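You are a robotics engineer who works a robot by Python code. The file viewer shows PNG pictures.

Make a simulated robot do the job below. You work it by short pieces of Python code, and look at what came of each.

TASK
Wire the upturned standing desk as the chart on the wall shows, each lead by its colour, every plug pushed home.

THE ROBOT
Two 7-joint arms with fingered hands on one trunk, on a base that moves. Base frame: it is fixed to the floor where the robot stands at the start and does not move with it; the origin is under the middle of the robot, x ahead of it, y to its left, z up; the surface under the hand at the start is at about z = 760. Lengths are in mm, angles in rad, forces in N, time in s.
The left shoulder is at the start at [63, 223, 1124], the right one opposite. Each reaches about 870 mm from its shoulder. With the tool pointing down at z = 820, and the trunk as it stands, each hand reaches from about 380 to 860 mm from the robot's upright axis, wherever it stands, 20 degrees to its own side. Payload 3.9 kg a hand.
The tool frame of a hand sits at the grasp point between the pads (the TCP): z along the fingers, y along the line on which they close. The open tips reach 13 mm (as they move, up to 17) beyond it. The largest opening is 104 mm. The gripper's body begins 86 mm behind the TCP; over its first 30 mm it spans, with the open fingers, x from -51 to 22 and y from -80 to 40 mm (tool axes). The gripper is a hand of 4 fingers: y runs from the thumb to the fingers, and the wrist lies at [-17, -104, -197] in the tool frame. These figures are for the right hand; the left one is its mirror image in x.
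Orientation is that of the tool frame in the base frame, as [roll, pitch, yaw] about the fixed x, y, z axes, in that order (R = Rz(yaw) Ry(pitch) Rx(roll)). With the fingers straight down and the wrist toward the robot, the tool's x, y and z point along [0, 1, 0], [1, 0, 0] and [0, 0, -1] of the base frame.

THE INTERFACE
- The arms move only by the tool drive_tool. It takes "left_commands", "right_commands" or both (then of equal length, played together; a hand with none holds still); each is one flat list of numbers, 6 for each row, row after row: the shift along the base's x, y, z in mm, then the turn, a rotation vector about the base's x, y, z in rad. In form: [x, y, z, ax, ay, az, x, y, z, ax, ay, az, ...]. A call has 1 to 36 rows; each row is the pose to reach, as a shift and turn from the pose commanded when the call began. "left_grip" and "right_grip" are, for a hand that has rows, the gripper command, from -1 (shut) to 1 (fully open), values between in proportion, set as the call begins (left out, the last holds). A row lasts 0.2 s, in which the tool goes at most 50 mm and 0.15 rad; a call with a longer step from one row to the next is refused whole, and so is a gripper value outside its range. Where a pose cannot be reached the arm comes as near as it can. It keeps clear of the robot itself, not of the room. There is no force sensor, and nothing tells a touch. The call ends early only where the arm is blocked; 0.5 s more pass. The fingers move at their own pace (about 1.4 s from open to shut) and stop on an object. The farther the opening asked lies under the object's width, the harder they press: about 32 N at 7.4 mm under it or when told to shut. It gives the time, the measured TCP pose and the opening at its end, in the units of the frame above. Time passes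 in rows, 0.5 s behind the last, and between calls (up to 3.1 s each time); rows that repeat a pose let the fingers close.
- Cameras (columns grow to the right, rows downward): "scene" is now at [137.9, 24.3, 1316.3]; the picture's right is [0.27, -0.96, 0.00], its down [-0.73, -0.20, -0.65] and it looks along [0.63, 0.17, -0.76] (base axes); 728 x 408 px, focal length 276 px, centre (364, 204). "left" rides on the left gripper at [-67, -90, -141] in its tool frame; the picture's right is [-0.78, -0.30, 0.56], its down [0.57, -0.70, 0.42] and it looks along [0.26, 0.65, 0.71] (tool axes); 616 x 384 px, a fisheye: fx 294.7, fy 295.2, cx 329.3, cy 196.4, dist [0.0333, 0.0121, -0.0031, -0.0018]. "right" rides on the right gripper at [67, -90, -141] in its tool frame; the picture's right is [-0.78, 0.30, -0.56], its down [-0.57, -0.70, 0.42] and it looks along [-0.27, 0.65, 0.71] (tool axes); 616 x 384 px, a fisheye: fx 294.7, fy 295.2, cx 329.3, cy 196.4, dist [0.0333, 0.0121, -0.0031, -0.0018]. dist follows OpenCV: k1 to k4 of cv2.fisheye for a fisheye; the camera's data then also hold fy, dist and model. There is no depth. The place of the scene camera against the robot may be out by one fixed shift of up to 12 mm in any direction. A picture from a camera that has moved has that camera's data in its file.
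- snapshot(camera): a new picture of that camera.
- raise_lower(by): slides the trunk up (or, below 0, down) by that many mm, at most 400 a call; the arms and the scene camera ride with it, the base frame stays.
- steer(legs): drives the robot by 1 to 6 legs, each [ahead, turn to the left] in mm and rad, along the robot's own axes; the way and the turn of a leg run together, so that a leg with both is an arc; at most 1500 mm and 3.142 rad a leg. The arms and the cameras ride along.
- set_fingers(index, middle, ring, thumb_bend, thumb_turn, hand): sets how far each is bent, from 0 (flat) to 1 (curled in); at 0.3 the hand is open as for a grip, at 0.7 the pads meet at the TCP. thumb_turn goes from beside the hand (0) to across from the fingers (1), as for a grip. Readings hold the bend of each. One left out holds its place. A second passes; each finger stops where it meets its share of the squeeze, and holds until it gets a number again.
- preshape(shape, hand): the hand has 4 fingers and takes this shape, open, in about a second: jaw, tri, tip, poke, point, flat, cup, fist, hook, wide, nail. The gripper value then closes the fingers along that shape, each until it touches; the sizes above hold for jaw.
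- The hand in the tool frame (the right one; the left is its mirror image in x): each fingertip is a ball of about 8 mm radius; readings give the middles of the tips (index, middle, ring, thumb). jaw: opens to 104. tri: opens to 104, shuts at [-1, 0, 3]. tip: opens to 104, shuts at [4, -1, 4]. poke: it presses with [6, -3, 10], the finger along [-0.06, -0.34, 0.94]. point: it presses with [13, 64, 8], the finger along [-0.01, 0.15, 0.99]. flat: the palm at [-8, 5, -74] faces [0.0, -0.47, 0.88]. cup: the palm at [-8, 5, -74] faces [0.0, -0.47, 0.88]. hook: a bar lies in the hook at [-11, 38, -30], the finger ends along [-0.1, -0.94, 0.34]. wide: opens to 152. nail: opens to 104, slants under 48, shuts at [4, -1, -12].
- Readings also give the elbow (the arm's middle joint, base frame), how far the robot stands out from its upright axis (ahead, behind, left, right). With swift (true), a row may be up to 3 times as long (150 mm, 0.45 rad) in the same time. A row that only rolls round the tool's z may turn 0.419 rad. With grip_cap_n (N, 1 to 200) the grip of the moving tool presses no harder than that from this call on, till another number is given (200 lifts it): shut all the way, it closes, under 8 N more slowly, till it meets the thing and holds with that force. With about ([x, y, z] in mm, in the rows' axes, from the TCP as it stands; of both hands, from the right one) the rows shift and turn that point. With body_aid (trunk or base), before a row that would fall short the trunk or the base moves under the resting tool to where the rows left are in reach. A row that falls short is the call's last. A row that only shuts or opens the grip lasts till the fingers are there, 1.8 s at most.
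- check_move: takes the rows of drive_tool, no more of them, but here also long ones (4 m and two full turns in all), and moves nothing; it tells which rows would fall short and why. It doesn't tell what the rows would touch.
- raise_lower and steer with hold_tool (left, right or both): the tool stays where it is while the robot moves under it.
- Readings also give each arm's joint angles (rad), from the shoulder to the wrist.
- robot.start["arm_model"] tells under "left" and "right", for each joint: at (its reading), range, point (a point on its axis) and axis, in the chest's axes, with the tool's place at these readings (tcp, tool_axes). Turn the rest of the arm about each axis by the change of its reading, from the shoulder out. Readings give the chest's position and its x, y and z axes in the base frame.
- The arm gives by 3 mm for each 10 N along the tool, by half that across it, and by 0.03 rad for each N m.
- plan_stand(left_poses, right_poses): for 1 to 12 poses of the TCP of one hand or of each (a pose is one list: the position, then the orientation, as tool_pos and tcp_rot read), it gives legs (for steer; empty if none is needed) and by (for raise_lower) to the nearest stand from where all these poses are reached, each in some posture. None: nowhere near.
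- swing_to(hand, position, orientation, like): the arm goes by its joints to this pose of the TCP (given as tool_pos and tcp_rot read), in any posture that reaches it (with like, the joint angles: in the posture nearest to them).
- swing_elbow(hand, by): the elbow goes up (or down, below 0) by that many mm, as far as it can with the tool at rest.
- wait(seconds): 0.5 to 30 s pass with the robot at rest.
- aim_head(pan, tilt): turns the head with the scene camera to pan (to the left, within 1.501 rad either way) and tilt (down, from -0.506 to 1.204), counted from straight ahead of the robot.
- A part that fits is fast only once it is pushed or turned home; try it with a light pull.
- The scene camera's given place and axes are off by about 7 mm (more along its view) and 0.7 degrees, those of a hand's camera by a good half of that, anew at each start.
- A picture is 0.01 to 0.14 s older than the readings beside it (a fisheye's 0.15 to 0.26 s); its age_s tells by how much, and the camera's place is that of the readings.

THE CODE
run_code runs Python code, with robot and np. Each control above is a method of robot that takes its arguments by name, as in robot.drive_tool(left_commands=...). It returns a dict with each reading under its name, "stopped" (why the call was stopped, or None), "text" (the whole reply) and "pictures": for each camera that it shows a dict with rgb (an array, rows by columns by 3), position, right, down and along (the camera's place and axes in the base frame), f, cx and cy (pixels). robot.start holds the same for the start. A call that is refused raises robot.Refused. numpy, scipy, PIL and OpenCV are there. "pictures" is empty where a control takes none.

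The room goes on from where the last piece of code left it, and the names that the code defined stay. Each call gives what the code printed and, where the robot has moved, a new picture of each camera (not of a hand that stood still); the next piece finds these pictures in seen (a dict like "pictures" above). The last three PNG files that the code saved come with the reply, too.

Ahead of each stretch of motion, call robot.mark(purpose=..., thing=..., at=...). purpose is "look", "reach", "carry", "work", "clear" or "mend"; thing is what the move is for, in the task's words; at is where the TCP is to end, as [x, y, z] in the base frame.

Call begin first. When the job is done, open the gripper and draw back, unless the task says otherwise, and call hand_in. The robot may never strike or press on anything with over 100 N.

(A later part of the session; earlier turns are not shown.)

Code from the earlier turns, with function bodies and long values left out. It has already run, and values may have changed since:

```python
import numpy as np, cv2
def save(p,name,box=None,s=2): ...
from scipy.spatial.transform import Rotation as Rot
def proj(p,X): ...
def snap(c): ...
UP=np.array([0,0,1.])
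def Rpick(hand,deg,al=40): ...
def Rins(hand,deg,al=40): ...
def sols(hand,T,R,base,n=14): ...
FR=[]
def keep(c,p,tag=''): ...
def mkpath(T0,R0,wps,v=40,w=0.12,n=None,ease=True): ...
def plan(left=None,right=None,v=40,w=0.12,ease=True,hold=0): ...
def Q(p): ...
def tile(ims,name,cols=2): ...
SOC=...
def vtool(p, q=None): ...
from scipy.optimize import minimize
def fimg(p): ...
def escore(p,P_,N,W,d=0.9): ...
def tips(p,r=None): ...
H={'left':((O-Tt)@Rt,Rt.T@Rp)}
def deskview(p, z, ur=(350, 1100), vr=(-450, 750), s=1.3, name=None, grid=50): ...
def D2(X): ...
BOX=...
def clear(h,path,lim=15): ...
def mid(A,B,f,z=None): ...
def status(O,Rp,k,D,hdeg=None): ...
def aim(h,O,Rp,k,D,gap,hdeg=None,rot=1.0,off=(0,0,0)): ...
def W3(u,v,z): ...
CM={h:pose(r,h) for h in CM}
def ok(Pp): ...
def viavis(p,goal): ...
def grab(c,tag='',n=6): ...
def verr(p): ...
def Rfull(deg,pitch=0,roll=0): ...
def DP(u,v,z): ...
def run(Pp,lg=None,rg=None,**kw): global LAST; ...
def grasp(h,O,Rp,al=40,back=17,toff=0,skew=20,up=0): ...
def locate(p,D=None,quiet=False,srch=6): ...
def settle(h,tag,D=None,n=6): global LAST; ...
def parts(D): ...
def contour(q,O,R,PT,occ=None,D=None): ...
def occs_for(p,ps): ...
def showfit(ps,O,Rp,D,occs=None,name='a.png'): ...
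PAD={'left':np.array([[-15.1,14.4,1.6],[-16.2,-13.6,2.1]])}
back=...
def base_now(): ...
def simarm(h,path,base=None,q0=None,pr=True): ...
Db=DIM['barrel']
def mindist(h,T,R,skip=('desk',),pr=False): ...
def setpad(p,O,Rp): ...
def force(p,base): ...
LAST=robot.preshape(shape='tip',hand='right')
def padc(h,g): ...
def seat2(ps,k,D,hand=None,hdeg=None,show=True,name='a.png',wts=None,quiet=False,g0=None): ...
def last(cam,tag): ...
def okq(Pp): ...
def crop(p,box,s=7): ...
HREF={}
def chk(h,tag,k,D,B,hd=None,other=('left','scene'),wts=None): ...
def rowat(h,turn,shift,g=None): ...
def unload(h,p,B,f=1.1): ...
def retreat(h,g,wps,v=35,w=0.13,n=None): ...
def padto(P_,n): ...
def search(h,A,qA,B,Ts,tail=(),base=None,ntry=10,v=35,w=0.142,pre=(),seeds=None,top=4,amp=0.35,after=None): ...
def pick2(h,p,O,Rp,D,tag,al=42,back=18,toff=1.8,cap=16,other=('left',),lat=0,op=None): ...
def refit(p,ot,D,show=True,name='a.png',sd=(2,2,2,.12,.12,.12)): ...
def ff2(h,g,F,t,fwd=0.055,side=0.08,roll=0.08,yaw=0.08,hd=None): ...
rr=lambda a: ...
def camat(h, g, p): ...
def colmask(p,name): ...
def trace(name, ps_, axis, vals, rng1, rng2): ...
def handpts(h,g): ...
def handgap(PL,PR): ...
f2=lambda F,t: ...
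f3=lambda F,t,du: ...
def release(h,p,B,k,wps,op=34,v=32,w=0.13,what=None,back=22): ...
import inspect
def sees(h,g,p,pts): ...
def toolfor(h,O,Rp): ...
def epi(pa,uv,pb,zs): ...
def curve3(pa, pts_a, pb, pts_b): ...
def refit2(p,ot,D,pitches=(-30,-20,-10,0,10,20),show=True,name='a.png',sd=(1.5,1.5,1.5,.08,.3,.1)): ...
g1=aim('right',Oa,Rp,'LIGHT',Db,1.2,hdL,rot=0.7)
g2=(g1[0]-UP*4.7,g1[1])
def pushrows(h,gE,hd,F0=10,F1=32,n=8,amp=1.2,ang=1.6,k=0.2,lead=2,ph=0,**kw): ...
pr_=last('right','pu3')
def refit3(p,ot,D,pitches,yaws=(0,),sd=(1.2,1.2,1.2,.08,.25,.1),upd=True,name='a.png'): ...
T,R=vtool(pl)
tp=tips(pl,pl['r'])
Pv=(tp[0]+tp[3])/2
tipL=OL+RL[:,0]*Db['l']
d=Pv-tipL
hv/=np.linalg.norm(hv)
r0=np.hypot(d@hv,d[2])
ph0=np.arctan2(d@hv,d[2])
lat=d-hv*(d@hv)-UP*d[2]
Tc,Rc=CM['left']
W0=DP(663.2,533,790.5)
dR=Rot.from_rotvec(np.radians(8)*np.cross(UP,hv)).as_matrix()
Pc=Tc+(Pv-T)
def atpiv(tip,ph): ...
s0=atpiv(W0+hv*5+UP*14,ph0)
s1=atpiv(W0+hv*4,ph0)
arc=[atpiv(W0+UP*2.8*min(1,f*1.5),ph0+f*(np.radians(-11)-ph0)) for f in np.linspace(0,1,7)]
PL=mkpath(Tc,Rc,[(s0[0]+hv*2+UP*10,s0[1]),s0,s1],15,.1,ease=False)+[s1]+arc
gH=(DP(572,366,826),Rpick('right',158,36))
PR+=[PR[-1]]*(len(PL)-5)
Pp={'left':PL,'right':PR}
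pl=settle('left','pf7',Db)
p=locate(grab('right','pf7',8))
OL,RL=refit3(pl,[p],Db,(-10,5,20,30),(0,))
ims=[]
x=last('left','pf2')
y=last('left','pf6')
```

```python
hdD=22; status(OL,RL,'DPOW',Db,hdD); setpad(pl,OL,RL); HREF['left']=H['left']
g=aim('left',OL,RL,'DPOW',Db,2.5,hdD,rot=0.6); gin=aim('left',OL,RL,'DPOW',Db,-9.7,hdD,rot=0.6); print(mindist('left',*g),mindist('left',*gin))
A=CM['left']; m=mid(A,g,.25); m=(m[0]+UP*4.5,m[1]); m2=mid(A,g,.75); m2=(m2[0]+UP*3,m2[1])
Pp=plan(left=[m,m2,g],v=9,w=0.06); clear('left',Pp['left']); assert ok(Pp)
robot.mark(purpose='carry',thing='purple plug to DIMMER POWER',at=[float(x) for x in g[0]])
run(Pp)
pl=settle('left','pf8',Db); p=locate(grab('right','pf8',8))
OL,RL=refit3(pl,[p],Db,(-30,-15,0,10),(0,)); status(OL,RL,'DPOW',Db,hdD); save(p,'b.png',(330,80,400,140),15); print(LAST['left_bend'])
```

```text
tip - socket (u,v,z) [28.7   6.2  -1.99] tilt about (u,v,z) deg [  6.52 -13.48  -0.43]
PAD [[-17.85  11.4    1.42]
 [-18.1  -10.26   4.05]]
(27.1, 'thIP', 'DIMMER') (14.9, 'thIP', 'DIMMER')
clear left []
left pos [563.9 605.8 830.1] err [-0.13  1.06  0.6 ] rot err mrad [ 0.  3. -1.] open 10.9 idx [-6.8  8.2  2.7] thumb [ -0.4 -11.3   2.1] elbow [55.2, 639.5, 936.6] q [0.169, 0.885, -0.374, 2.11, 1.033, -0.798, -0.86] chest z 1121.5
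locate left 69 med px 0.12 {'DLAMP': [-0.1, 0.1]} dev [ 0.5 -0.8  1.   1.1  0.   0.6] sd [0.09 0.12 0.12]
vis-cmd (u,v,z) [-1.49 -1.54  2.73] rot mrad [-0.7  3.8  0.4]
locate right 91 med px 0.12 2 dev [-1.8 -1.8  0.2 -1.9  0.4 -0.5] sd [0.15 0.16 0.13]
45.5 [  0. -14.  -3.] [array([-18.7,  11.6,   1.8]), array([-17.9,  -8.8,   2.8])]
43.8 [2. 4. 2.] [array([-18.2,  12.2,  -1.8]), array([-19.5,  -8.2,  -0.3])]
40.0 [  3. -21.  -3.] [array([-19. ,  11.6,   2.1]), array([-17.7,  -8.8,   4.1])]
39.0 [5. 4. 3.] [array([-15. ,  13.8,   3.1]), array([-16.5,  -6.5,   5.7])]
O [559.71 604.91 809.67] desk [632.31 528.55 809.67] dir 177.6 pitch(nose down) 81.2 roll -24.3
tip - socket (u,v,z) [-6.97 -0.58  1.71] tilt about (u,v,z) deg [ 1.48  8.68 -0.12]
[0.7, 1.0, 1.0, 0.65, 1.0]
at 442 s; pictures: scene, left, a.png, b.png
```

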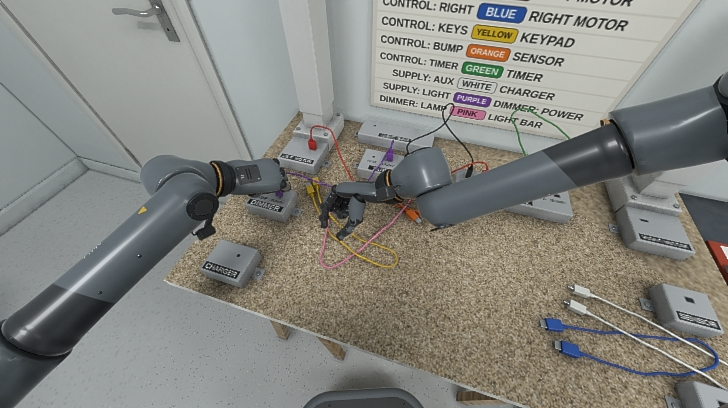

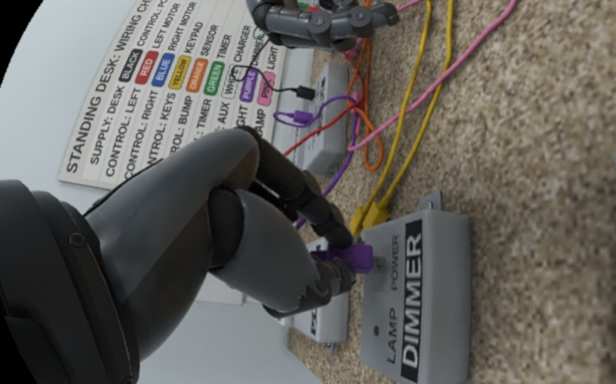

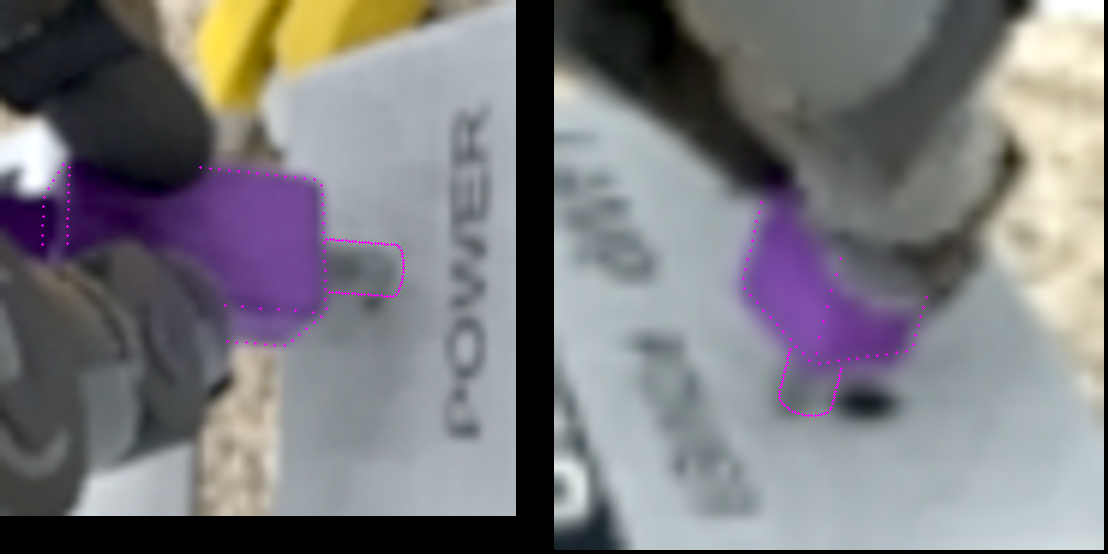

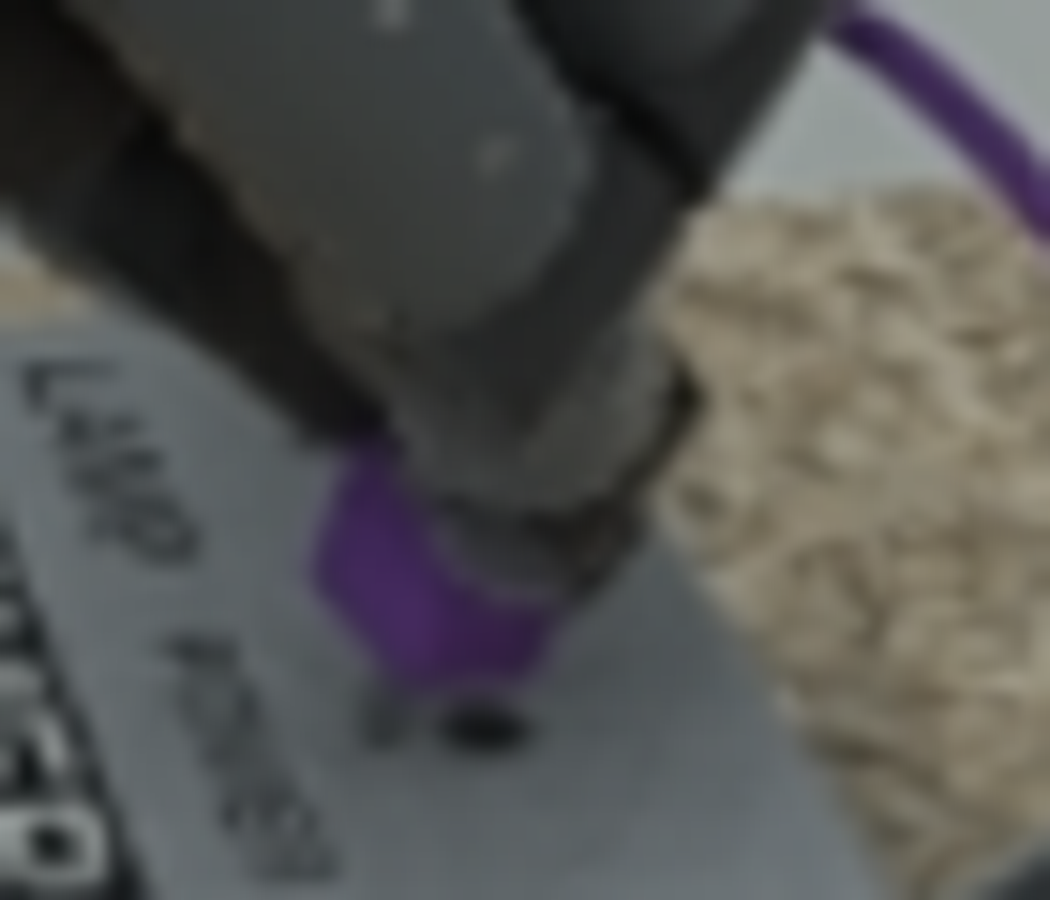

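```python
HREF['left']=H['left']; setpad(pl,OL,RL)
pl=locate(grab('left','pf9',4),Db); p=locate(grab('right','pf9',4)); verr(pl)
OL,RL=refit3(pl,[p],Db,(-12,-6,0),(0,)); status(OL,RL,'DPOW',Db,hdD)
tip=OL+RL[:,0]*Db['l']; tilt=np.degrees(np.arccos(-RL[2,0])); print(tilt)
assert tilt<17 and np.linalg.norm((tip-SOC['DPOW'])[:2])<13
A=CM['left']; back=RL[:,0]*[1,1,0]
d0=SOC['DPOW']-tip+UP*1.3-back/np.linalg.norm(back)*0.4
g1=(A[0]+d0,A[1]); g2=(g1[0]-UP*3.6,A[1]); g3=(g2[0]+back*27*0.6-UP*1.0,A[1]); g4=(g2[0]+back*27*0.9-UP*2.5,A[1])
robot.mark(purpose='work',thing='push the purple plug into DIMMER POWER',at=[float(x) for x in g4[0]])
run({'left':[g1,g1,g2,g2,g3,g4]})
pl=settle('left','pf10',Db); p=locate(grab('right','pf10',6)); force(pl,(-1.5,-1.5,2.7))
OL,RL=refit3(pl,[p],Db,(-12,0,10),(0,)); status(OL,RL,'DPOW',Db,hdD); save(p,'b.png',(330,80,400,140),15); print(LAST['left_bend'])
```

```text
PAD [[-18.74  11.65   1.77]
 [-17.94  -8.84   2.83]]
locate left 66 med px 0.12 {'DLAMP': [-0.1, 0.1]} dev [ 0.5 -0.8  1.   0.9  0.1  0.5] sd [0.1  0.13 0.12]
locate right 91 med px 0.12 2 dev [-1.8 -1.8  0.2 -1.9  0.4 -0.4] sd [0.15 0.16 0.13]
vis-cmd (u,v,z) [-1.48 -1.59  2.71] rot mrad [-0.9  3.9  0.3]
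46.2 [ -3. -10.  -1.] [array([-20.4,  10.4,   2.6]), array([-19.2, -10.1,   2.4])]
45.9 [ -3. -10.  -1.] [array([-20.5,  10.3,   2.8]), array([-19.2, -10.2,   2.4])]
44.0 [-3. -9. -1.] [array([-20.5,  10.4,   2.6]), array([-19.3, -10.1,   2.6])]
O [556.63 602.79 808.52] desk [628.99 526.85 808.52] dir -171.6 pitch(nose down) 71.1 roll -16.7
tip - socket (u,v,z) [-11.98  -2.6    0.96] tilt about (u,v,z) deg [ 0.15 18.94  3.08]
18.939876279802146
Traceback (most recent call last):
  File "code288", line 5, in <module>
    assert tilt<17 and np.linalg.norm((tip-SOC['DPOW'])[:2])<13
           ^^^^^^^^^^^^^^^^^^^^^^^^^^^^^^^^^^^^^^^^^^^^^^^^^^^^
AssertionError
at 446 s; pictures: a.png
```

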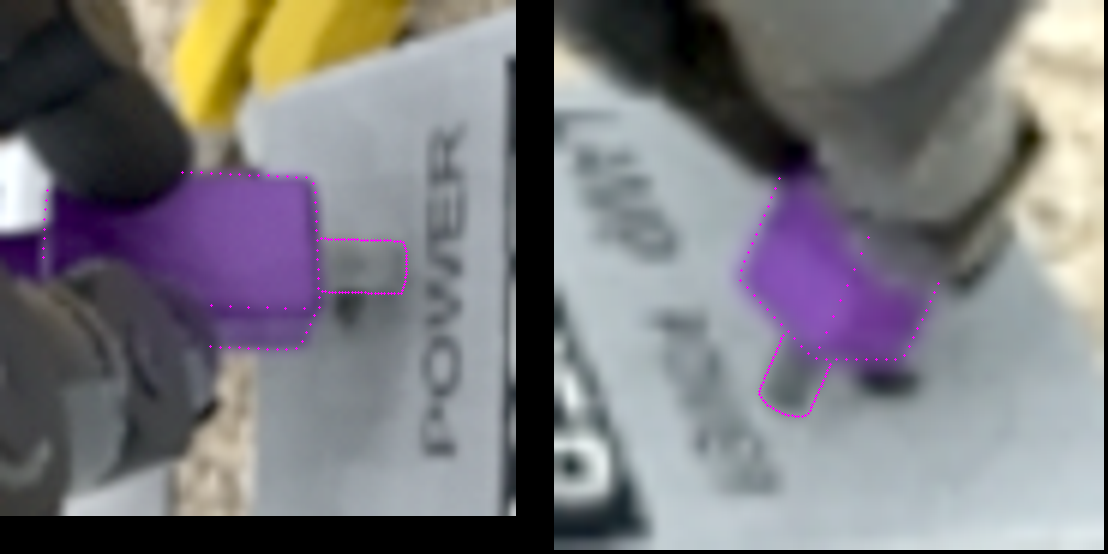

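```python
import time
def quickfit(p0,p1,O,Rp,D,pv,pit=np.arange(-24,5,3.)):
    # hands are at rest: reuse the cameras' places
    t0=time.time(); ps_=[]
    for x in (p0,p1):
        s=robot.snapshot(camera=x['cam']); y={k:v for k,v in x.items() if k in('cam','tag','fn','cm','r','position','right','down','along','f','cx','cy','fy','dist','model')}; y['rgb']=s['pictures'][x['cam']]['rgb']; ps_.append(y)
    tsim=s.get('time'); qs=[Q(x) for x in ps_]; oc=occs_for(p0,ps_); PT=parts(D); C=O+Rp@pv
    def un(x): R_=Rp@Rot.from_rotvec(np.radians([0,x[0]*3,x[4]*2])).as_matrix(); return C+Rp@x[1:4]-R_@pv,R_
    f=lambda x,d:-sum(escore(y,*contour(q,*un(x),PT,o),d) for y,q,o in zip(ps_,qs,oc))+0.4*(x[1:]**2).sum()
    x=min([np.array([a/3,0,0,0,0]) for a in pit],key=lambda x:f(x,1.6))
    x=minimize(f,x,args=(1.2,),method='Nelder-Mead',options=dict(initial_simplex=np.r_[[x],x+np.eye(5)*.7],xatol=.05,fatol=.02,maxfev=120)).x
    return (*un(x),ps_,oc,tsim,time.time()-t0)
```

```text
at 446 s; pictures: none, as the robot has not moved
```

```python
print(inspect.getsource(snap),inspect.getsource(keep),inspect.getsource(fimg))
def quick(ps_,qs,oc,O,Rp,D,pv,pit=np.arange(-24,5,3.)):
    PT=parts(D); C=O+Rp@pv
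    def un(x): R_=Rp@Rot.from_rotvec(np.radians([0,x[0]*3,x[4]*2])).as_matrix(); return C+Rp@x[1:4]-R_@pv,R_
    f=lambda x,d:-sum(escore(y,*contour(q,*un(x),PT,o),d) for y,q,o in zip(ps_,qs,oc))+0.4*(x[1:]**2).sum()
    x=min([np.array([a/3,0,0,0,0]) for a in pit],key=lambda x:f(x,1.6))
    x=minimize(f,x,args=(1.2,),method='Nelder-Mead',options=dict(initial_simplex=np.r_[[x],x+np.eye(5)*.7],xatol=.05,fatol=.02,maxfev=120)).x
    return un(x)
setpad(pl,OL,RL); pv=PAD['left'].mean(0); qs=[Q(pl),Q(p)]; oc=occs_for(pl,[pl,p])
R1=RL@Rot.from_rotvec(np.radians([0,9,0])).as_matrix(); O1=OL+RL@pv-R1@pv
t0=time.time(); O_,R_=quick([pl,p],qs,oc,O1,R1,Db,pv); print(time.time()-t0); status(O_,R_,'DPOW',Db,hdD)
```

```text
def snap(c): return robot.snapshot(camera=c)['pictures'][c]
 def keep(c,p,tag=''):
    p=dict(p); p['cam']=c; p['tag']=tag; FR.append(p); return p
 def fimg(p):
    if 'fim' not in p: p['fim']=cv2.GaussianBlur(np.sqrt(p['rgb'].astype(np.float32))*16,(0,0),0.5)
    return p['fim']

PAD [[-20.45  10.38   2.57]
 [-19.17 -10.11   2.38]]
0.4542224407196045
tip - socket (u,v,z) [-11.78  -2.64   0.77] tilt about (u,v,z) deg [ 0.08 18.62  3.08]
at 446 s; pictures: none, as the robot has not moved
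```

```python
a_=[dict(x) for x in (pl,p)]
for y in a_: y.pop('fim',None); y['rgb']=snap(y['cam'])['rgb']
O_,R_=quick(a_,qs,oc,OL,RL,Db,pv,np.arange(-27,4,3.))
C=O_+R_@pv; ry=lambda R,a:R@Rot.from_rotvec(np.radians([0,a,0])).as_matrix()
th=np.degrees(np.arccos(-R_[2,0])); A=CM['left']; hv=-R_[:,0]*[1,1,0]; hv/=np.linalg.norm(hv)
def at_(th_,z,du=0):
    R1=ry(R_,th-th_); tip=SOC['DPOW']+UP*z+hv*du; return A[0]+(tip-R1[:,0]*Db['l']+R1@pv-C),A[1]
t1=th+3.0
rows=[at_(t1,2.6,-0.3),at_(t1,1.6,-0.5),at_(t1,-1.7,-0.8),at_(t1*.85,-2.0,-0.6),at_(t1*.55,-2.6,-0.3),at_(t1*.25,-3.4),at_(0,-4.4)]
if th<42:
    robot.mark(purpose='work',thing='push the purple plug into DIMMER POWER',at=[float(x) for x in rows[-1][0]])
    run({'left':rows})
print(th); status(O_,R_,'DPOW',Db,hdD); showfit(a_,O_,R_,Db,oc,'c.png')
pl=settle('left','pf10',Db); p=locate(grab('right','pf10',6)); force(pl,(-1.5,-1.5,2.7))
HREF['left']=H['left']; OL,RL=refit3(pl,[p],Db,(-20,0,20),(0,)); status(OL,RL,'DPOW',Db,hdD); save(p,'b.png',(330,80,400,140),15); print(LAST['left_bend'])
```

```text
left pos [565.9 603.3 827. ] err [-0.79 -1.56  2.02] rot err mrad [-2.  1. -1.] open 8.9 idx [-6.8  8.2  2.7] thumb [  0.4 -11.2   2. ] elbow [60.4, 641.4, 937.2] q [0.175, 0.88, -0.384, 2.096, 1.033, -0.789, -0.867] chest z 1121.5
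18.843708006353744
tip - socket (u,v,z) [-11.89  -2.66   0.77] tilt about (u,v,z) deg [ 0.17 18.85  3.07]
locate left 68 med px 0.11 {'DPOW': [0.2, -0.3], 'DLAMP': [-0.1, 0.1]} dev [-0.9 -0.7  0.2 -0.4 -0.6  0.9] sd [0.09 0.12 0.12]
vis-cmd (u,v,z) [-1.42 -1.64  3.64] rot mrad [-1.3  1.8 -0.5]
locate right 91 med px 0.12 1 dev [-1.9 -1.8  0.3 -1.9  0.1 -0.3] sd [0.15 0.17 0.13]
give [ 0.08 -0.14  0.94] force on hand (u,v,z) [ 2. -1.  4.]
46.4 [ 4. 16.  1.] [array([-18.4,  11.1,   3.3]), array([-18.2,  -9.5,   4.2])]
37.2 [ 4. 13.  0.] [array([-18.3,  11.1,   3.1]), array([-17.9,  -9.6,   3.9])]
29.2 [  1. -23. -10.] [array([-20.1,   5.2,   4.6]), array([-16.1, -15.1,   3.4])]
O [565.97 605.77 806.32] desk [638.63 528.61 806.32] dir 143.1 pitch(nose down) 85.6 roll -57.7
tip - socket (u,v,z) [ 0.29 -0.25 -1.73] tilt about (u,v,z) deg [ 3.05  3.2  -1.22]
[0.7, 1.0, 1.0, 0.66, 1.0]
at 448 s; pictures: scene, left, c.png, a.png, b.png
```

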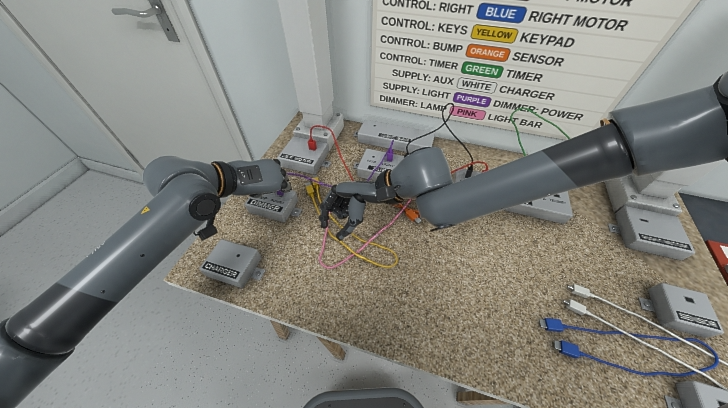

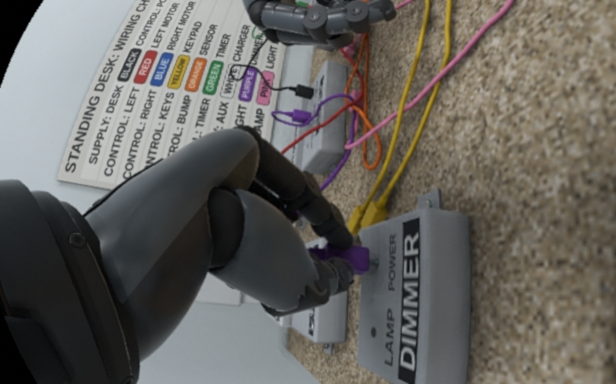

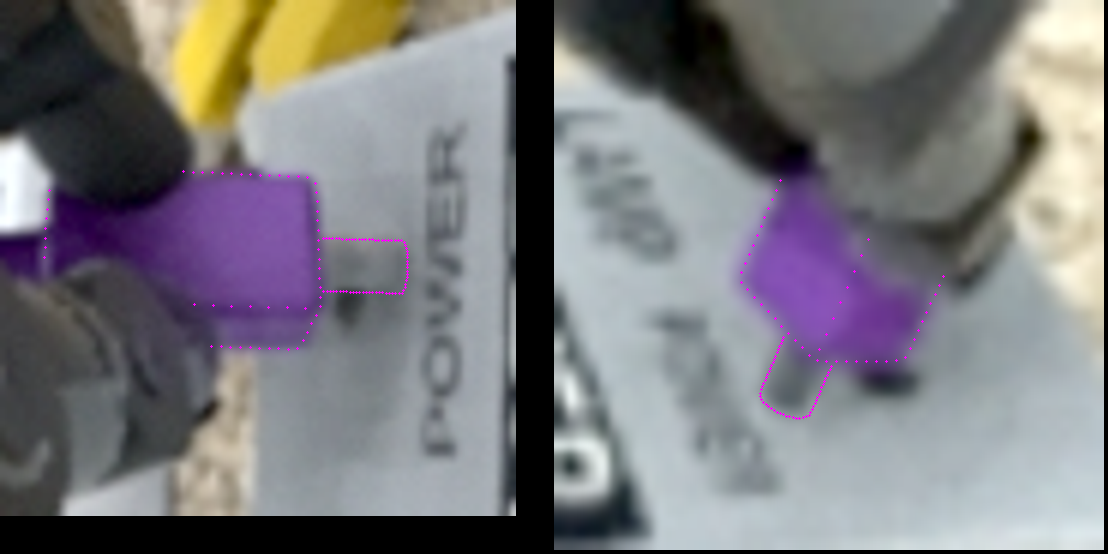

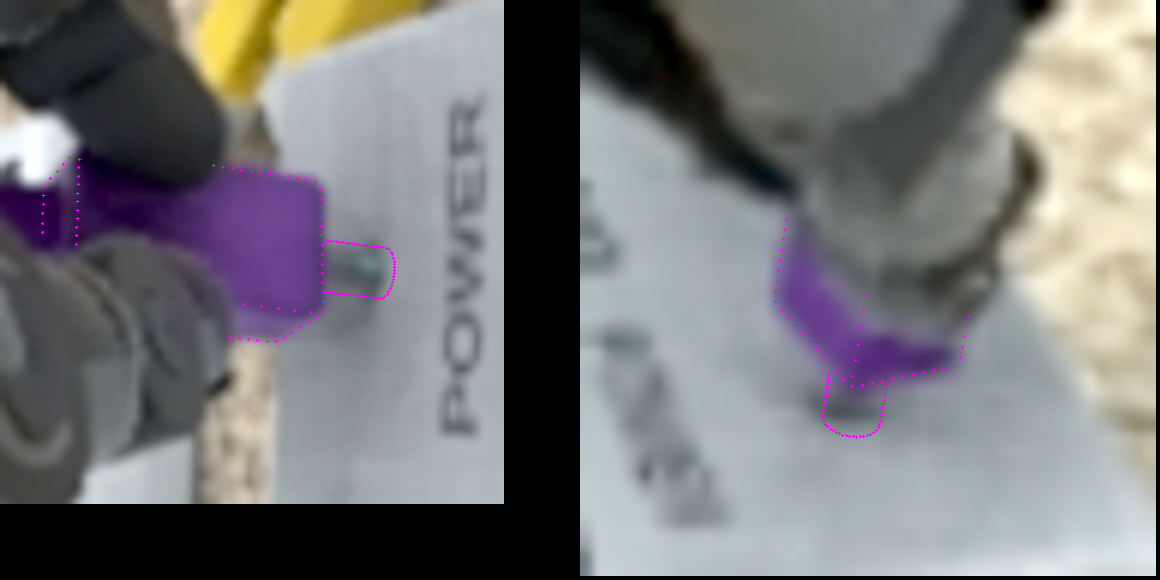

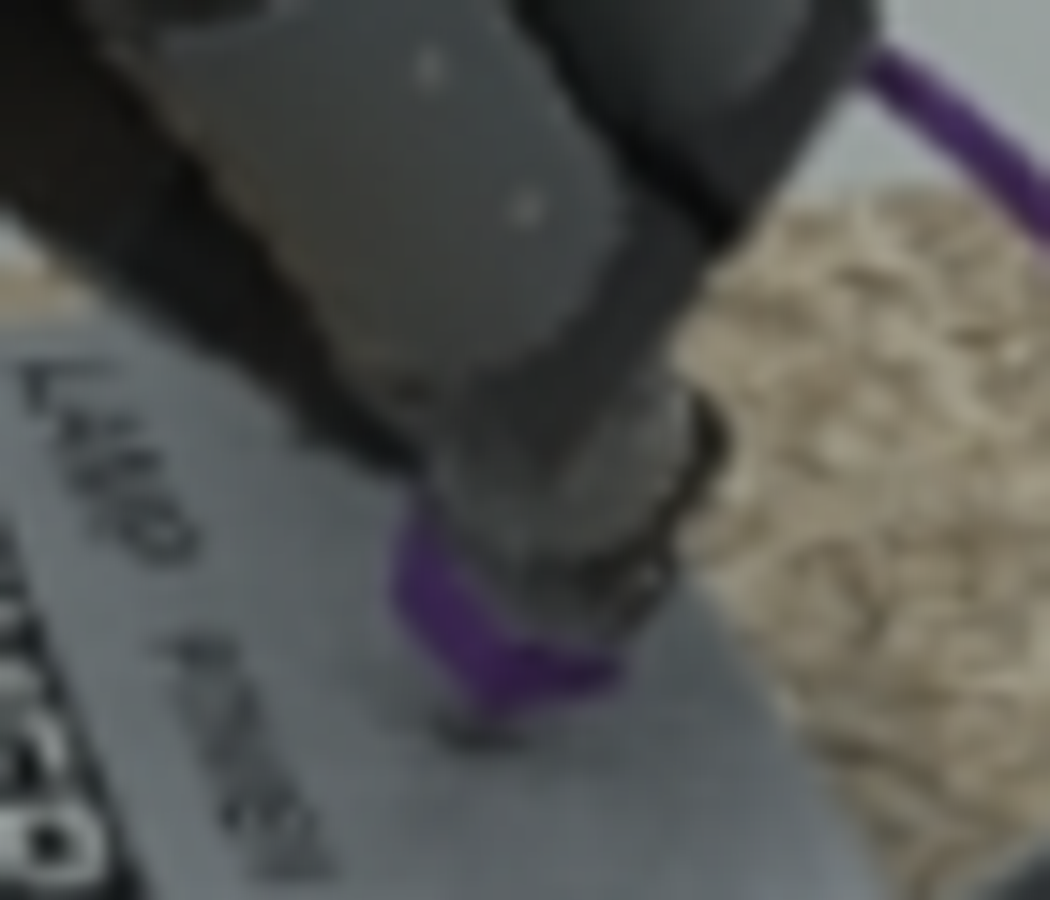

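```python
gU=aim('left',OL,RL,'DPOW',Db,-2.2,hdD-1); gE=aim('left',OL,RL,'DPOW',Db,-9.7,hdD-1); gE=(gE[0]+UP*0.9,gE[1])
A=CM['left']; CM['left']=gU; rows=[gU]+pushrows('left',gE,hdD,F0=8,F1=26,n=8,amp=1.2,ang=1.6,lead=3); CM['left']=A
clear('left',rows,10)
run({'left':rows})
BLi=(-1.5,-1.55,2.7)
pl,OL,RL,gap,lean=chk('left','pf11','DPOW',Db,BLi,hdD,other=('right',)); print(LAST['left_bend'])
```

```text
clear left [(6.2, ('thIP', 'DIMMER'), 10)]
left pos [564.7 607.2 818.6] err [-0.37 -1.87  5.84] rot err mrad [  2. -10.  -1.] open 7.2 idx [-6.8  8.2  2.7] thumb [  0.6 -11.    1.9] elbow [44.1, 630.3, 925.0] q [0.096, 0.855, -0.349, 2.084, 1.077, -0.665, -0.918] chest z 1121.0
locate left 69 med px 0.16 {'DLAMP': [0.1, 0.2]} dev [ 1.2 -1.1  0.5 14.3  1.8  2. ] sd [0.08 0.11 0.11]
locate left 70 med px 0.14 {'DLAMP': [-0.1, 0.0]} dev [ 1.  -0.1  0.6  0.6  1.8  0.9] sd [0.08 0.11 0.11]
vis-cmd (u,v,z) [-1.97 -2.64  7.98] rot mrad [ 0.8 -8.9 -1.1]
give [-0.47 -1.09  5.28] force on hand (u,v,z) [ 6. -5. 23.]
pads [array([  0.3, -10.3,  18.8]), array([-6.9,  9.2, 18.5])]
DPOW pf11 GAP 0.51 offset [-0.05 -0.02] lean [-2.04  0.95 -1.18] score 51
[0.7, 1.0, 1.0, 0.65, 1.0]
at 452 s; pictures: scene, left, a.png
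```

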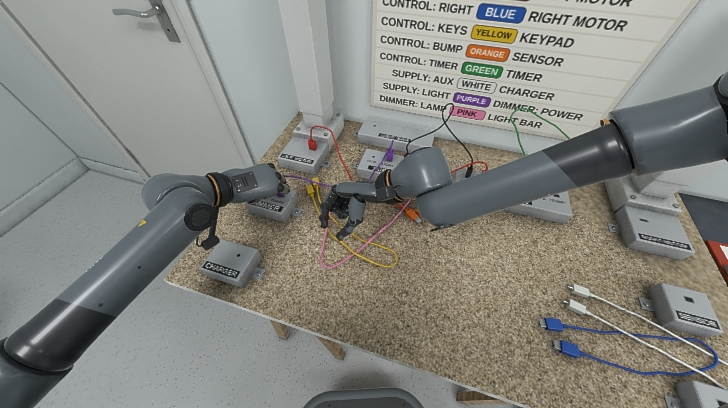

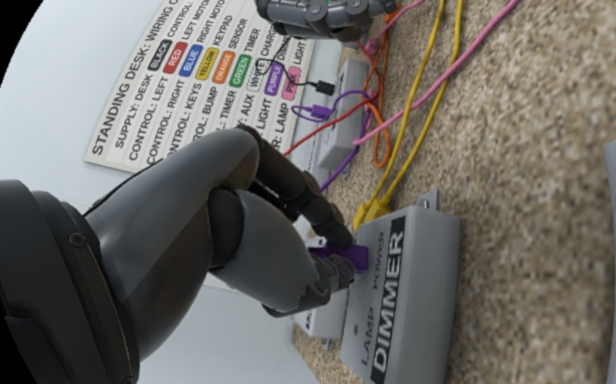

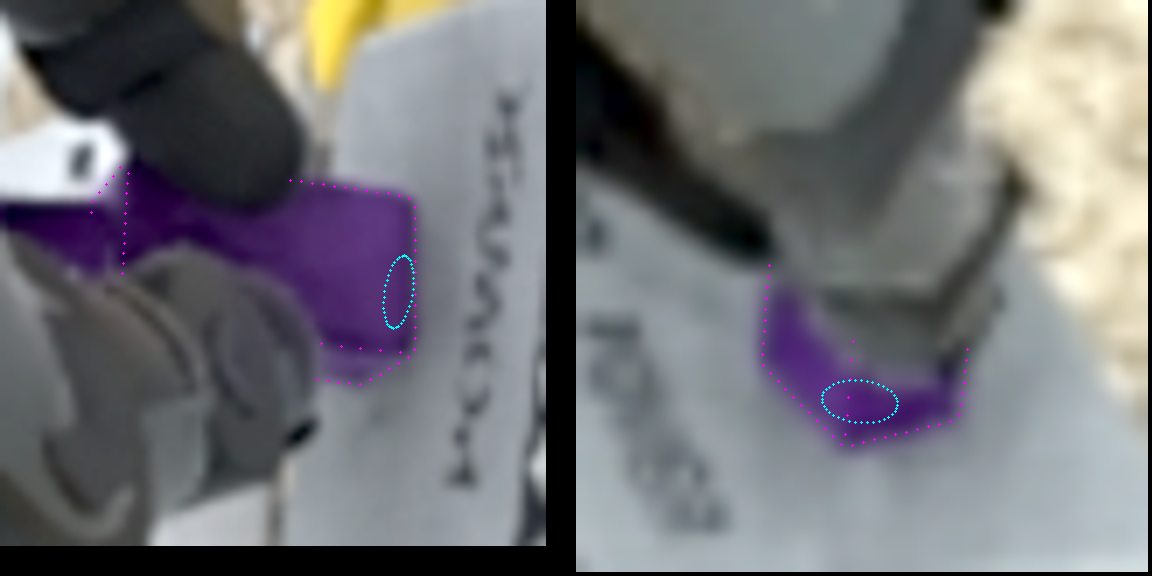

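```python
gE2=rowat('left',(1.2,0,0),(-0.2,-0.5,-0.5),gE)
run({'left':pushrows('left',gE2,hdD,F0=26,F1=29,n=4,amp=0.9,ang=1.3,lead=0)})
pl,OL,RL,gap,lean=chk('left','pf12','DPOW',Db,BLi,hdD,other=('right',))
pl_=last('left','pu3')
for T,d,al in ((DP(600,610,890),-70,42),(DP(580,600,880),-85,42),(DP(600,620,880),-100,42),(DP(560,590,880),-60,42),(DP(560,590,880),-85,50)):
    g_=(T,Rpick('left',d,al)); print(sees('left',g_,pl_,[DP(750,320,775),DP(700,400,780),DP(600,370,765),DP(540,370,765),DP(720,485,770)]),len(sols('left',*g_,base_now(),8)))
```

```text
left pos [564.5 607.3 818.1] err [-0.5  -1.45  6.43] rot err mrad [-1. -6. -5.] open 8.9 idx [-6.8  8.2  2.7] thumb [  0.  -12.5   1.1] elbow [44.2, 625.0, 923.0] q [0.096, 0.84, -0.344, 2.086, 1.052, -0.686, -0.916] chest z 1119.2
locate left 69 med px 0.15 {'DLAMP': [0.1, 0.1]} dev [ 1.  -1.9  0.6 13.5  4.5  1. ] sd [0.08 0.11 0.11]
locate left 70 med px 0.17 {'DLAMP': [-0.1, 0.1]} dev [ 0.8 -1.   0.2  0.7  1.6  0.1] sd [0.08 0.11 0.11]
vis-cmd (u,v,z) [-2.01 -2.62  8.66] rot mrad [-2.8 -5.8 -4.3]
give [-0.51 -1.07  5.96] force on hand (u,v,z) [ 7. -5. 26.]
pads [array([  0.2, -10.5,  18.3]), array([-7.8,  9.8, 17.7])]
DPOW pf12 GAP 0.32 offset [-0.06  0.  ] lean [-1.27  0.48 -1.07] score 51
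[([505.0, 203.0], 480), ([477.0, 229.0], 401), ([520.0, 300.0], 393), ([538.0, 346.0], 383), ([412.0, 224.0], 377)] 4
[([452.0, 159.0], 489), ([432.0, 186.0], 409), ([486.0, 244.0], 399), ([513.0, 282.0], 387), ([369.0, 192.0], 382)] 2
[([421.0, 142.0], 501), ([412.0, 172.0], 419), ([473.0, 217.0], 421), ([505.0, 247.0], 415), ([355.0, 189.0], 382)] 5
[([515.0, 204.0], 475), ([480.0, 221.0], 398), ([514.0, 298.0], 376), ([526.0, 347.0], 358), ([415.0, 207.0], 384)] 5
[([426.0, 170.0], 502), ([404.0, 192.0], 421), ([453.0, 251.0], 407), ([477.0, 288.0], 392), ([344.0, 192.0], 393)] 4
at 453 s; pictures: scene, a.png
```

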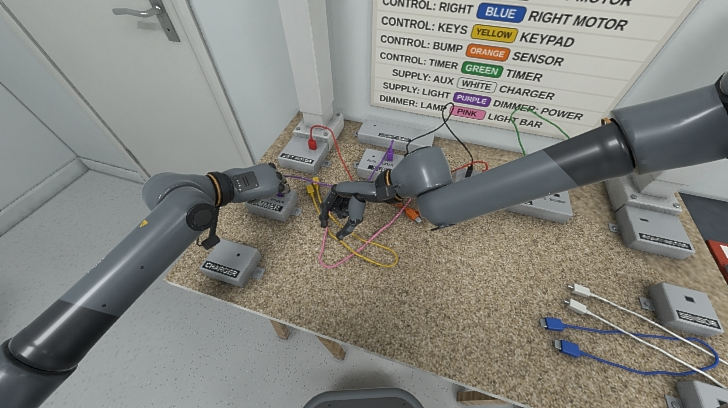

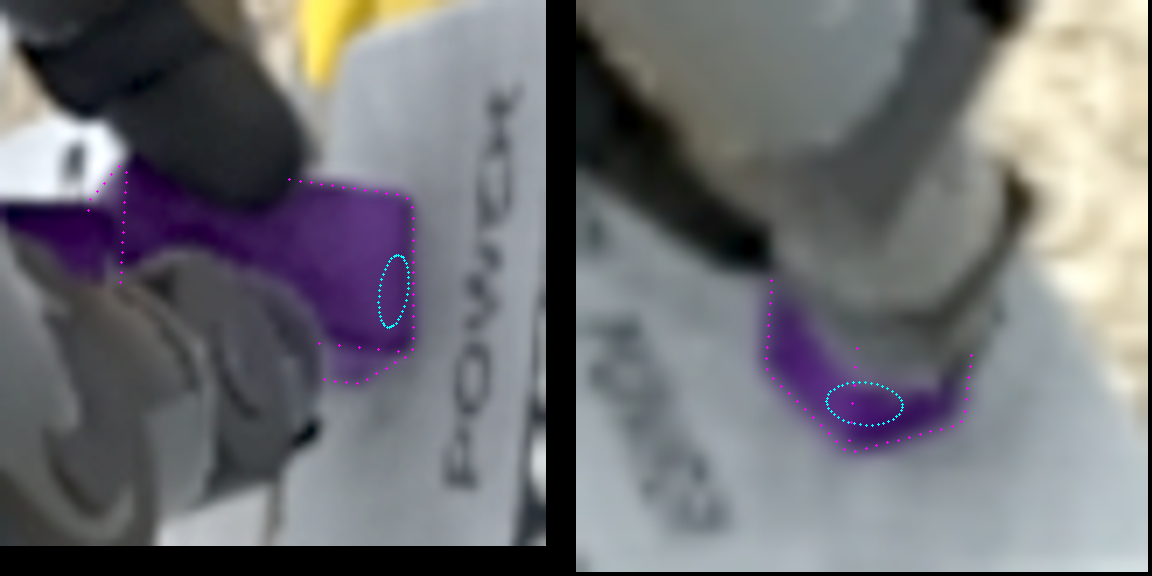

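```python
gW=(DP(590,572,872),Rins('left',0,58)); print(sees('left',gW,pl,[DP(750,320,775),DP(700,400,780),DP(600,370,765),DP(540,370,765),DP(720,485,770),SOC['DPOW']]))
release('left',pl,BLi,'DPOW',[(DP(600,535,850),mid(CM['left'],gW,.3)[1]),gW],op=30,what='DIMMER POWER')
pl=settle('left','w1'); p=locate(grab('right','w1',8)); ps=locate(grab('scene','w1',8))
seat2([p,pl],'DPOW',Db,None,hdD); save(pl,'b.png',s=2.5); deskview(p,765,(470,700),(260,480),4,'c.png',20)
```

```text
[([300.0, 206.0], 488), ([322.0, 214.0], 400), ([348.0, 140.0], 384), ([365.0, 97.0], 369), ([347.0, 271.0], 366), ([370.0, 252.0], 273)]
clear left []
left fail [] margin 0.35 worst (86, 'fore', 'CHG', 0) end q [ 0.39  1.09 -0.26  1.88  1.85 -1.31 -1.72] elbow [  77.  686. 1007.]
left pos [564.5 607.1 818.7] err [-0.15 -0.57  1.37] rot err mrad [-4. -2. -7.] open 8.7 idx [-6.8  8.2  2.7] thumb [  0.  -12.5   1.1] elbow [45.4, 626.4, 925.9] q [0.096, 0.843, -0.342, 2.094, 1.047, -0.695, -0.904] chest z 1119.2
left pos [510.5 642.6 873.3] err [-1.7 -0.   1.3] rot err mrad [ 1.  4. -1.] open 31.6 idx [-9.3 23.4  3.7] thumb [  0.5 -25.4   2.7] elbow [75.3, 686.1, 1001.3] q [0.375, 1.082, -0.237, 1.89, 1.84, -1.325, -1.709] chest z 1119.4
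locate left 60 med px 0.1 1 dev [ 0.  -4.5  0.  -5.9 -3.1 13.4] sd [0.3  0.21 0.29]
locate left 94 med px 0.08 2 dev [-0.8 -1.4  1.1 -1.1  1.2  0.7] sd [0.18 0.12 0.18]
vis-cmd (u,v,z) [-2.21 -0.77  2.72] rot mrad [-0.3  8.4  0.2]
locate right 90 med px 0.11 1 dev [-0.6 -1.5  0.9 -0.5  0.3 -0.1] sd [0.15 0.17 0.13]
locate scene 399 med px 0.05 0 dev [ 1.  -2.  -0.4  0.6 -0.4  1.2] sd [0.3  0.25 0.17]
DPOW w1 GAP 0.58 offset [-0.02 -0.01] lean [-0.95 -0.14  1.3 ] score 52
at 458 s; pictures: scene, left, a.png, b.png, c.png
```

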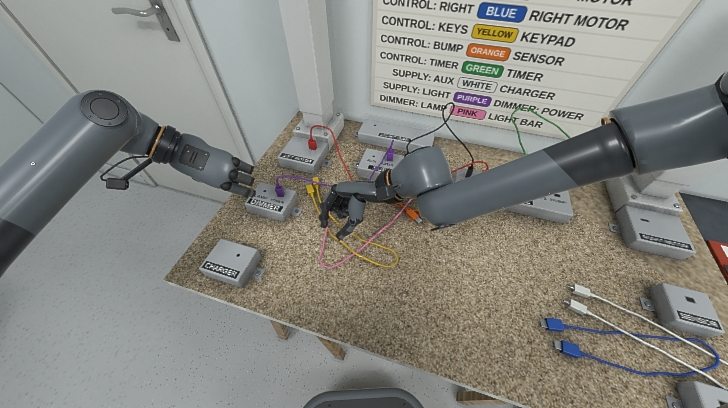

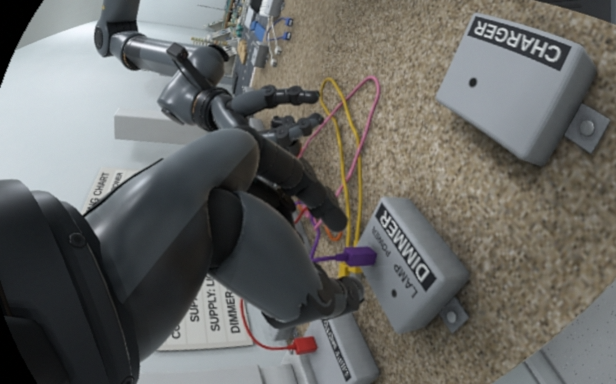

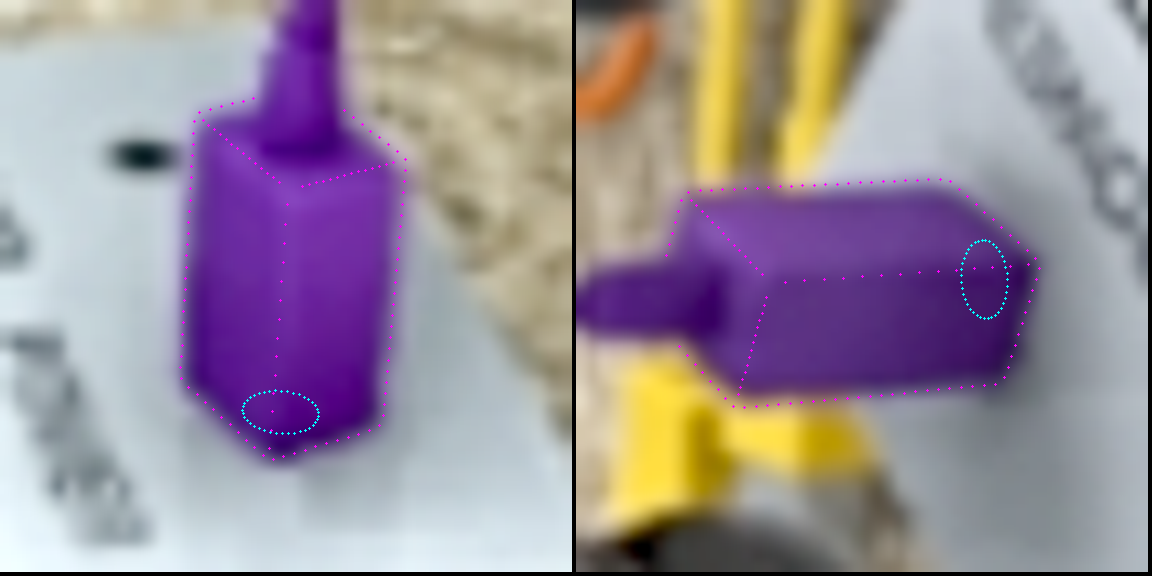

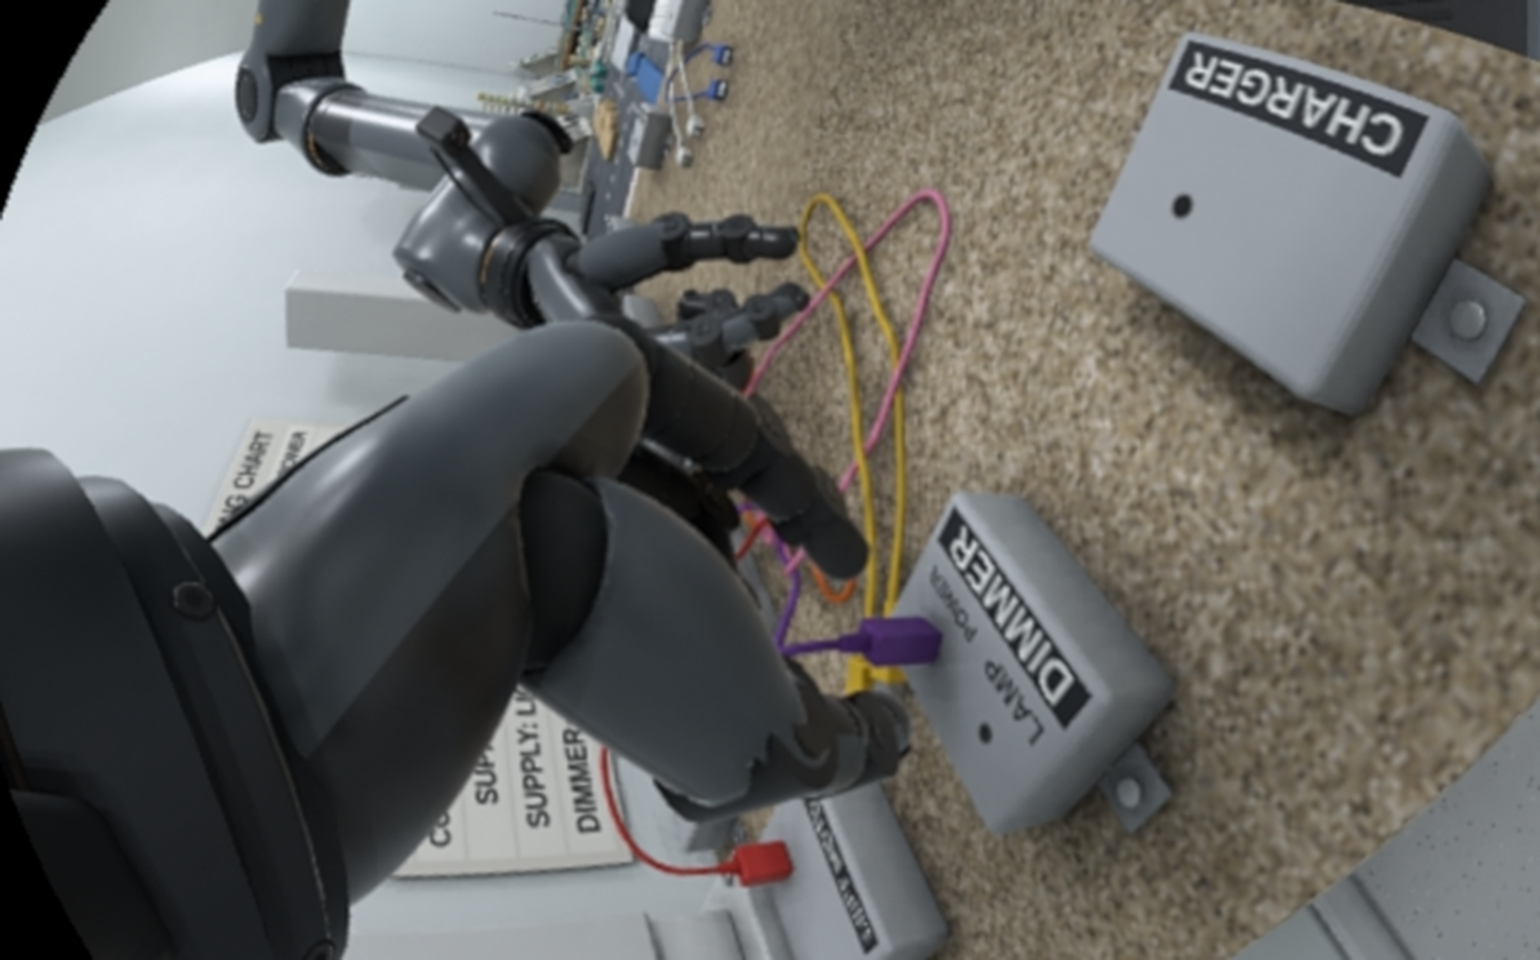

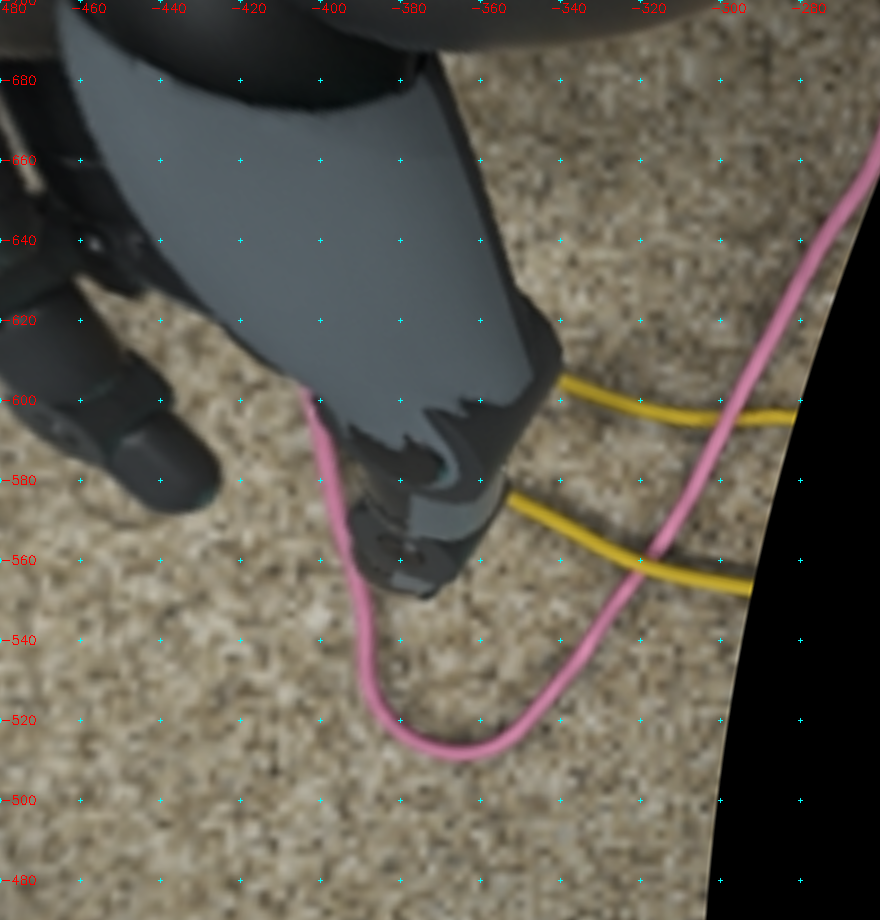

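```python
PK=trace('pink',[p,pl,ps],0,[535,545,555,565,575],(375,415),(762,790))
Oc=DP(552,390.5,766); gC=grasp('right',Oc,Rfull(192),40,0,0,14); gC=(gC[0]-UP*1.5,gC[1])
gC_=viavis(p,gC); print(D2(gC_[0]),[D2(gC[0]+gC[1]@np.array(t)) for t in ((7.1,3.9,4.9),(0.1,-6.3,2.8))])
A=CM['right']; Pp=plan(right=[(gC_[0]+UP*22,mid(A,gC_,.85)[1]),gC_],v=18,w=0.12); q=simarm('right',Pp['right']); clear('right',Pp['right']); print(okq(Pp))
e1=(gC_[0]+W3(-125,40,22),Rpick('right',178,30)); P2=mkpath(*gC_,[e1],20,.1); q=simarm('right',P2,q0=q); print(okq({'right':Pp['right']+P2}))
```

```text
[535. 388. 765.] 17.5 | [545. 388. 765.] 17.7 | [555. 390. 766.] 20.7 | [565. 393. 766.] 22.8 | [575. 396. 766.] 24.7 | 
[561.8  391.33 762.72] [array([549.34, 395.87, 764.87]), array([554.72, 384.62, 763.44])]
right fail [] margin 0.10 worst (87, 'fore', 'SUPPLY', 5) end q [ 1.76  0.46 -2.47  1.53  0.7   0.64  1.74] elbow [ 575.  156. 1182.]
clear right [(-3.1, ('ringPIP', 'desk'), 5), (1.3, ('idxDIP', 'desk'), 5), (4.4, ('ringDIP', 'desk'), 5), (4.5, ('midPIP', 'desk'), 5), (12.3, ('thIP', 'desk'), 5)]
True
right fail [] margin 0.13 worst (92, 'fore', 'desk', 0) end q [ 1.54  0.63 -2.    1.99  0.64 -0.11  1.49] elbow [ 596.  102. 1137.]
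True
at 458 s; pictures: scene
```

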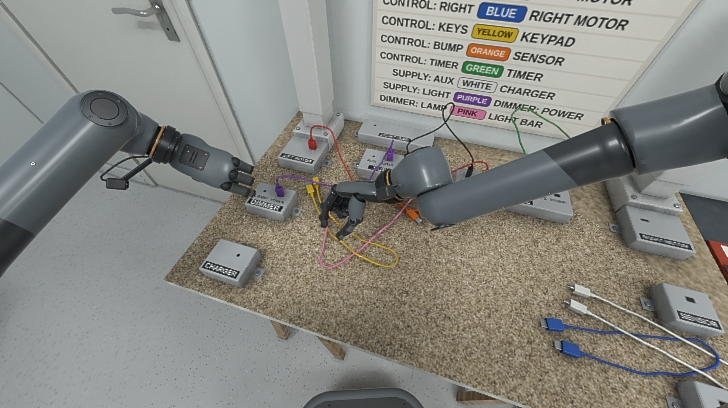

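```python
for x in FR:
    if x['cam']=='right' and x['tag'] in('k1','k2','k3') and x.get('cm') is not None:
        c=x['cm']; print(x['tag'],'cmd pad',D2(padc('right',c)).round(1),'z axis',c[1][:,2].round(2),'vis',D2(padc('right',vtool(x))).round(1) if 'fn' in x else None)
x=last('right','pu2'); print(D2(padc('right',x['cm'])),D2(padc('right',vtool(x))),[D2(t) for t in tips(x,x['r'])[::3]])
for n in ('Oc','gC','gk','gc','g_c'):
    if n in globals(): print(n,globals()[n])
```

```text
k1 cmd pad [764.3 248.4 919.7] z axis [ 0.59  0.18 -0.79] vis [762.6 246.8 919.8]
k2 cmd pad [780.1 466.3 797.1] z axis [ 0.1   0.64 -0.77] vis [778.6 468.3 804.1]
k2 cmd pad [780.1 466.3 797.1] z axis [ 0.1   0.64 -0.77] vis [777.7 468.2 798.9]
k3 cmd pad [747.6 394.3 825.6] z axis [ 0.1   0.64 -0.77] vis [745.8 396.4 827.1]
[539.69 379.73 771.28] [533.78 378.74 775.48] [array([534.73, 393.86, 775.54]), array([535.95, 367.83, 773.66])]
Oc [497.67 457.74 766.  ]
gC (array([502.95, 458.78, 764.68]), array([[-0.77, -0.  , -0.63],
       [ 0.08,  0.99, -0.1 ],
       [ 0.63, -0.13, -0.77]]))
at 458 s; pictures: none, as the robot has not moved
```

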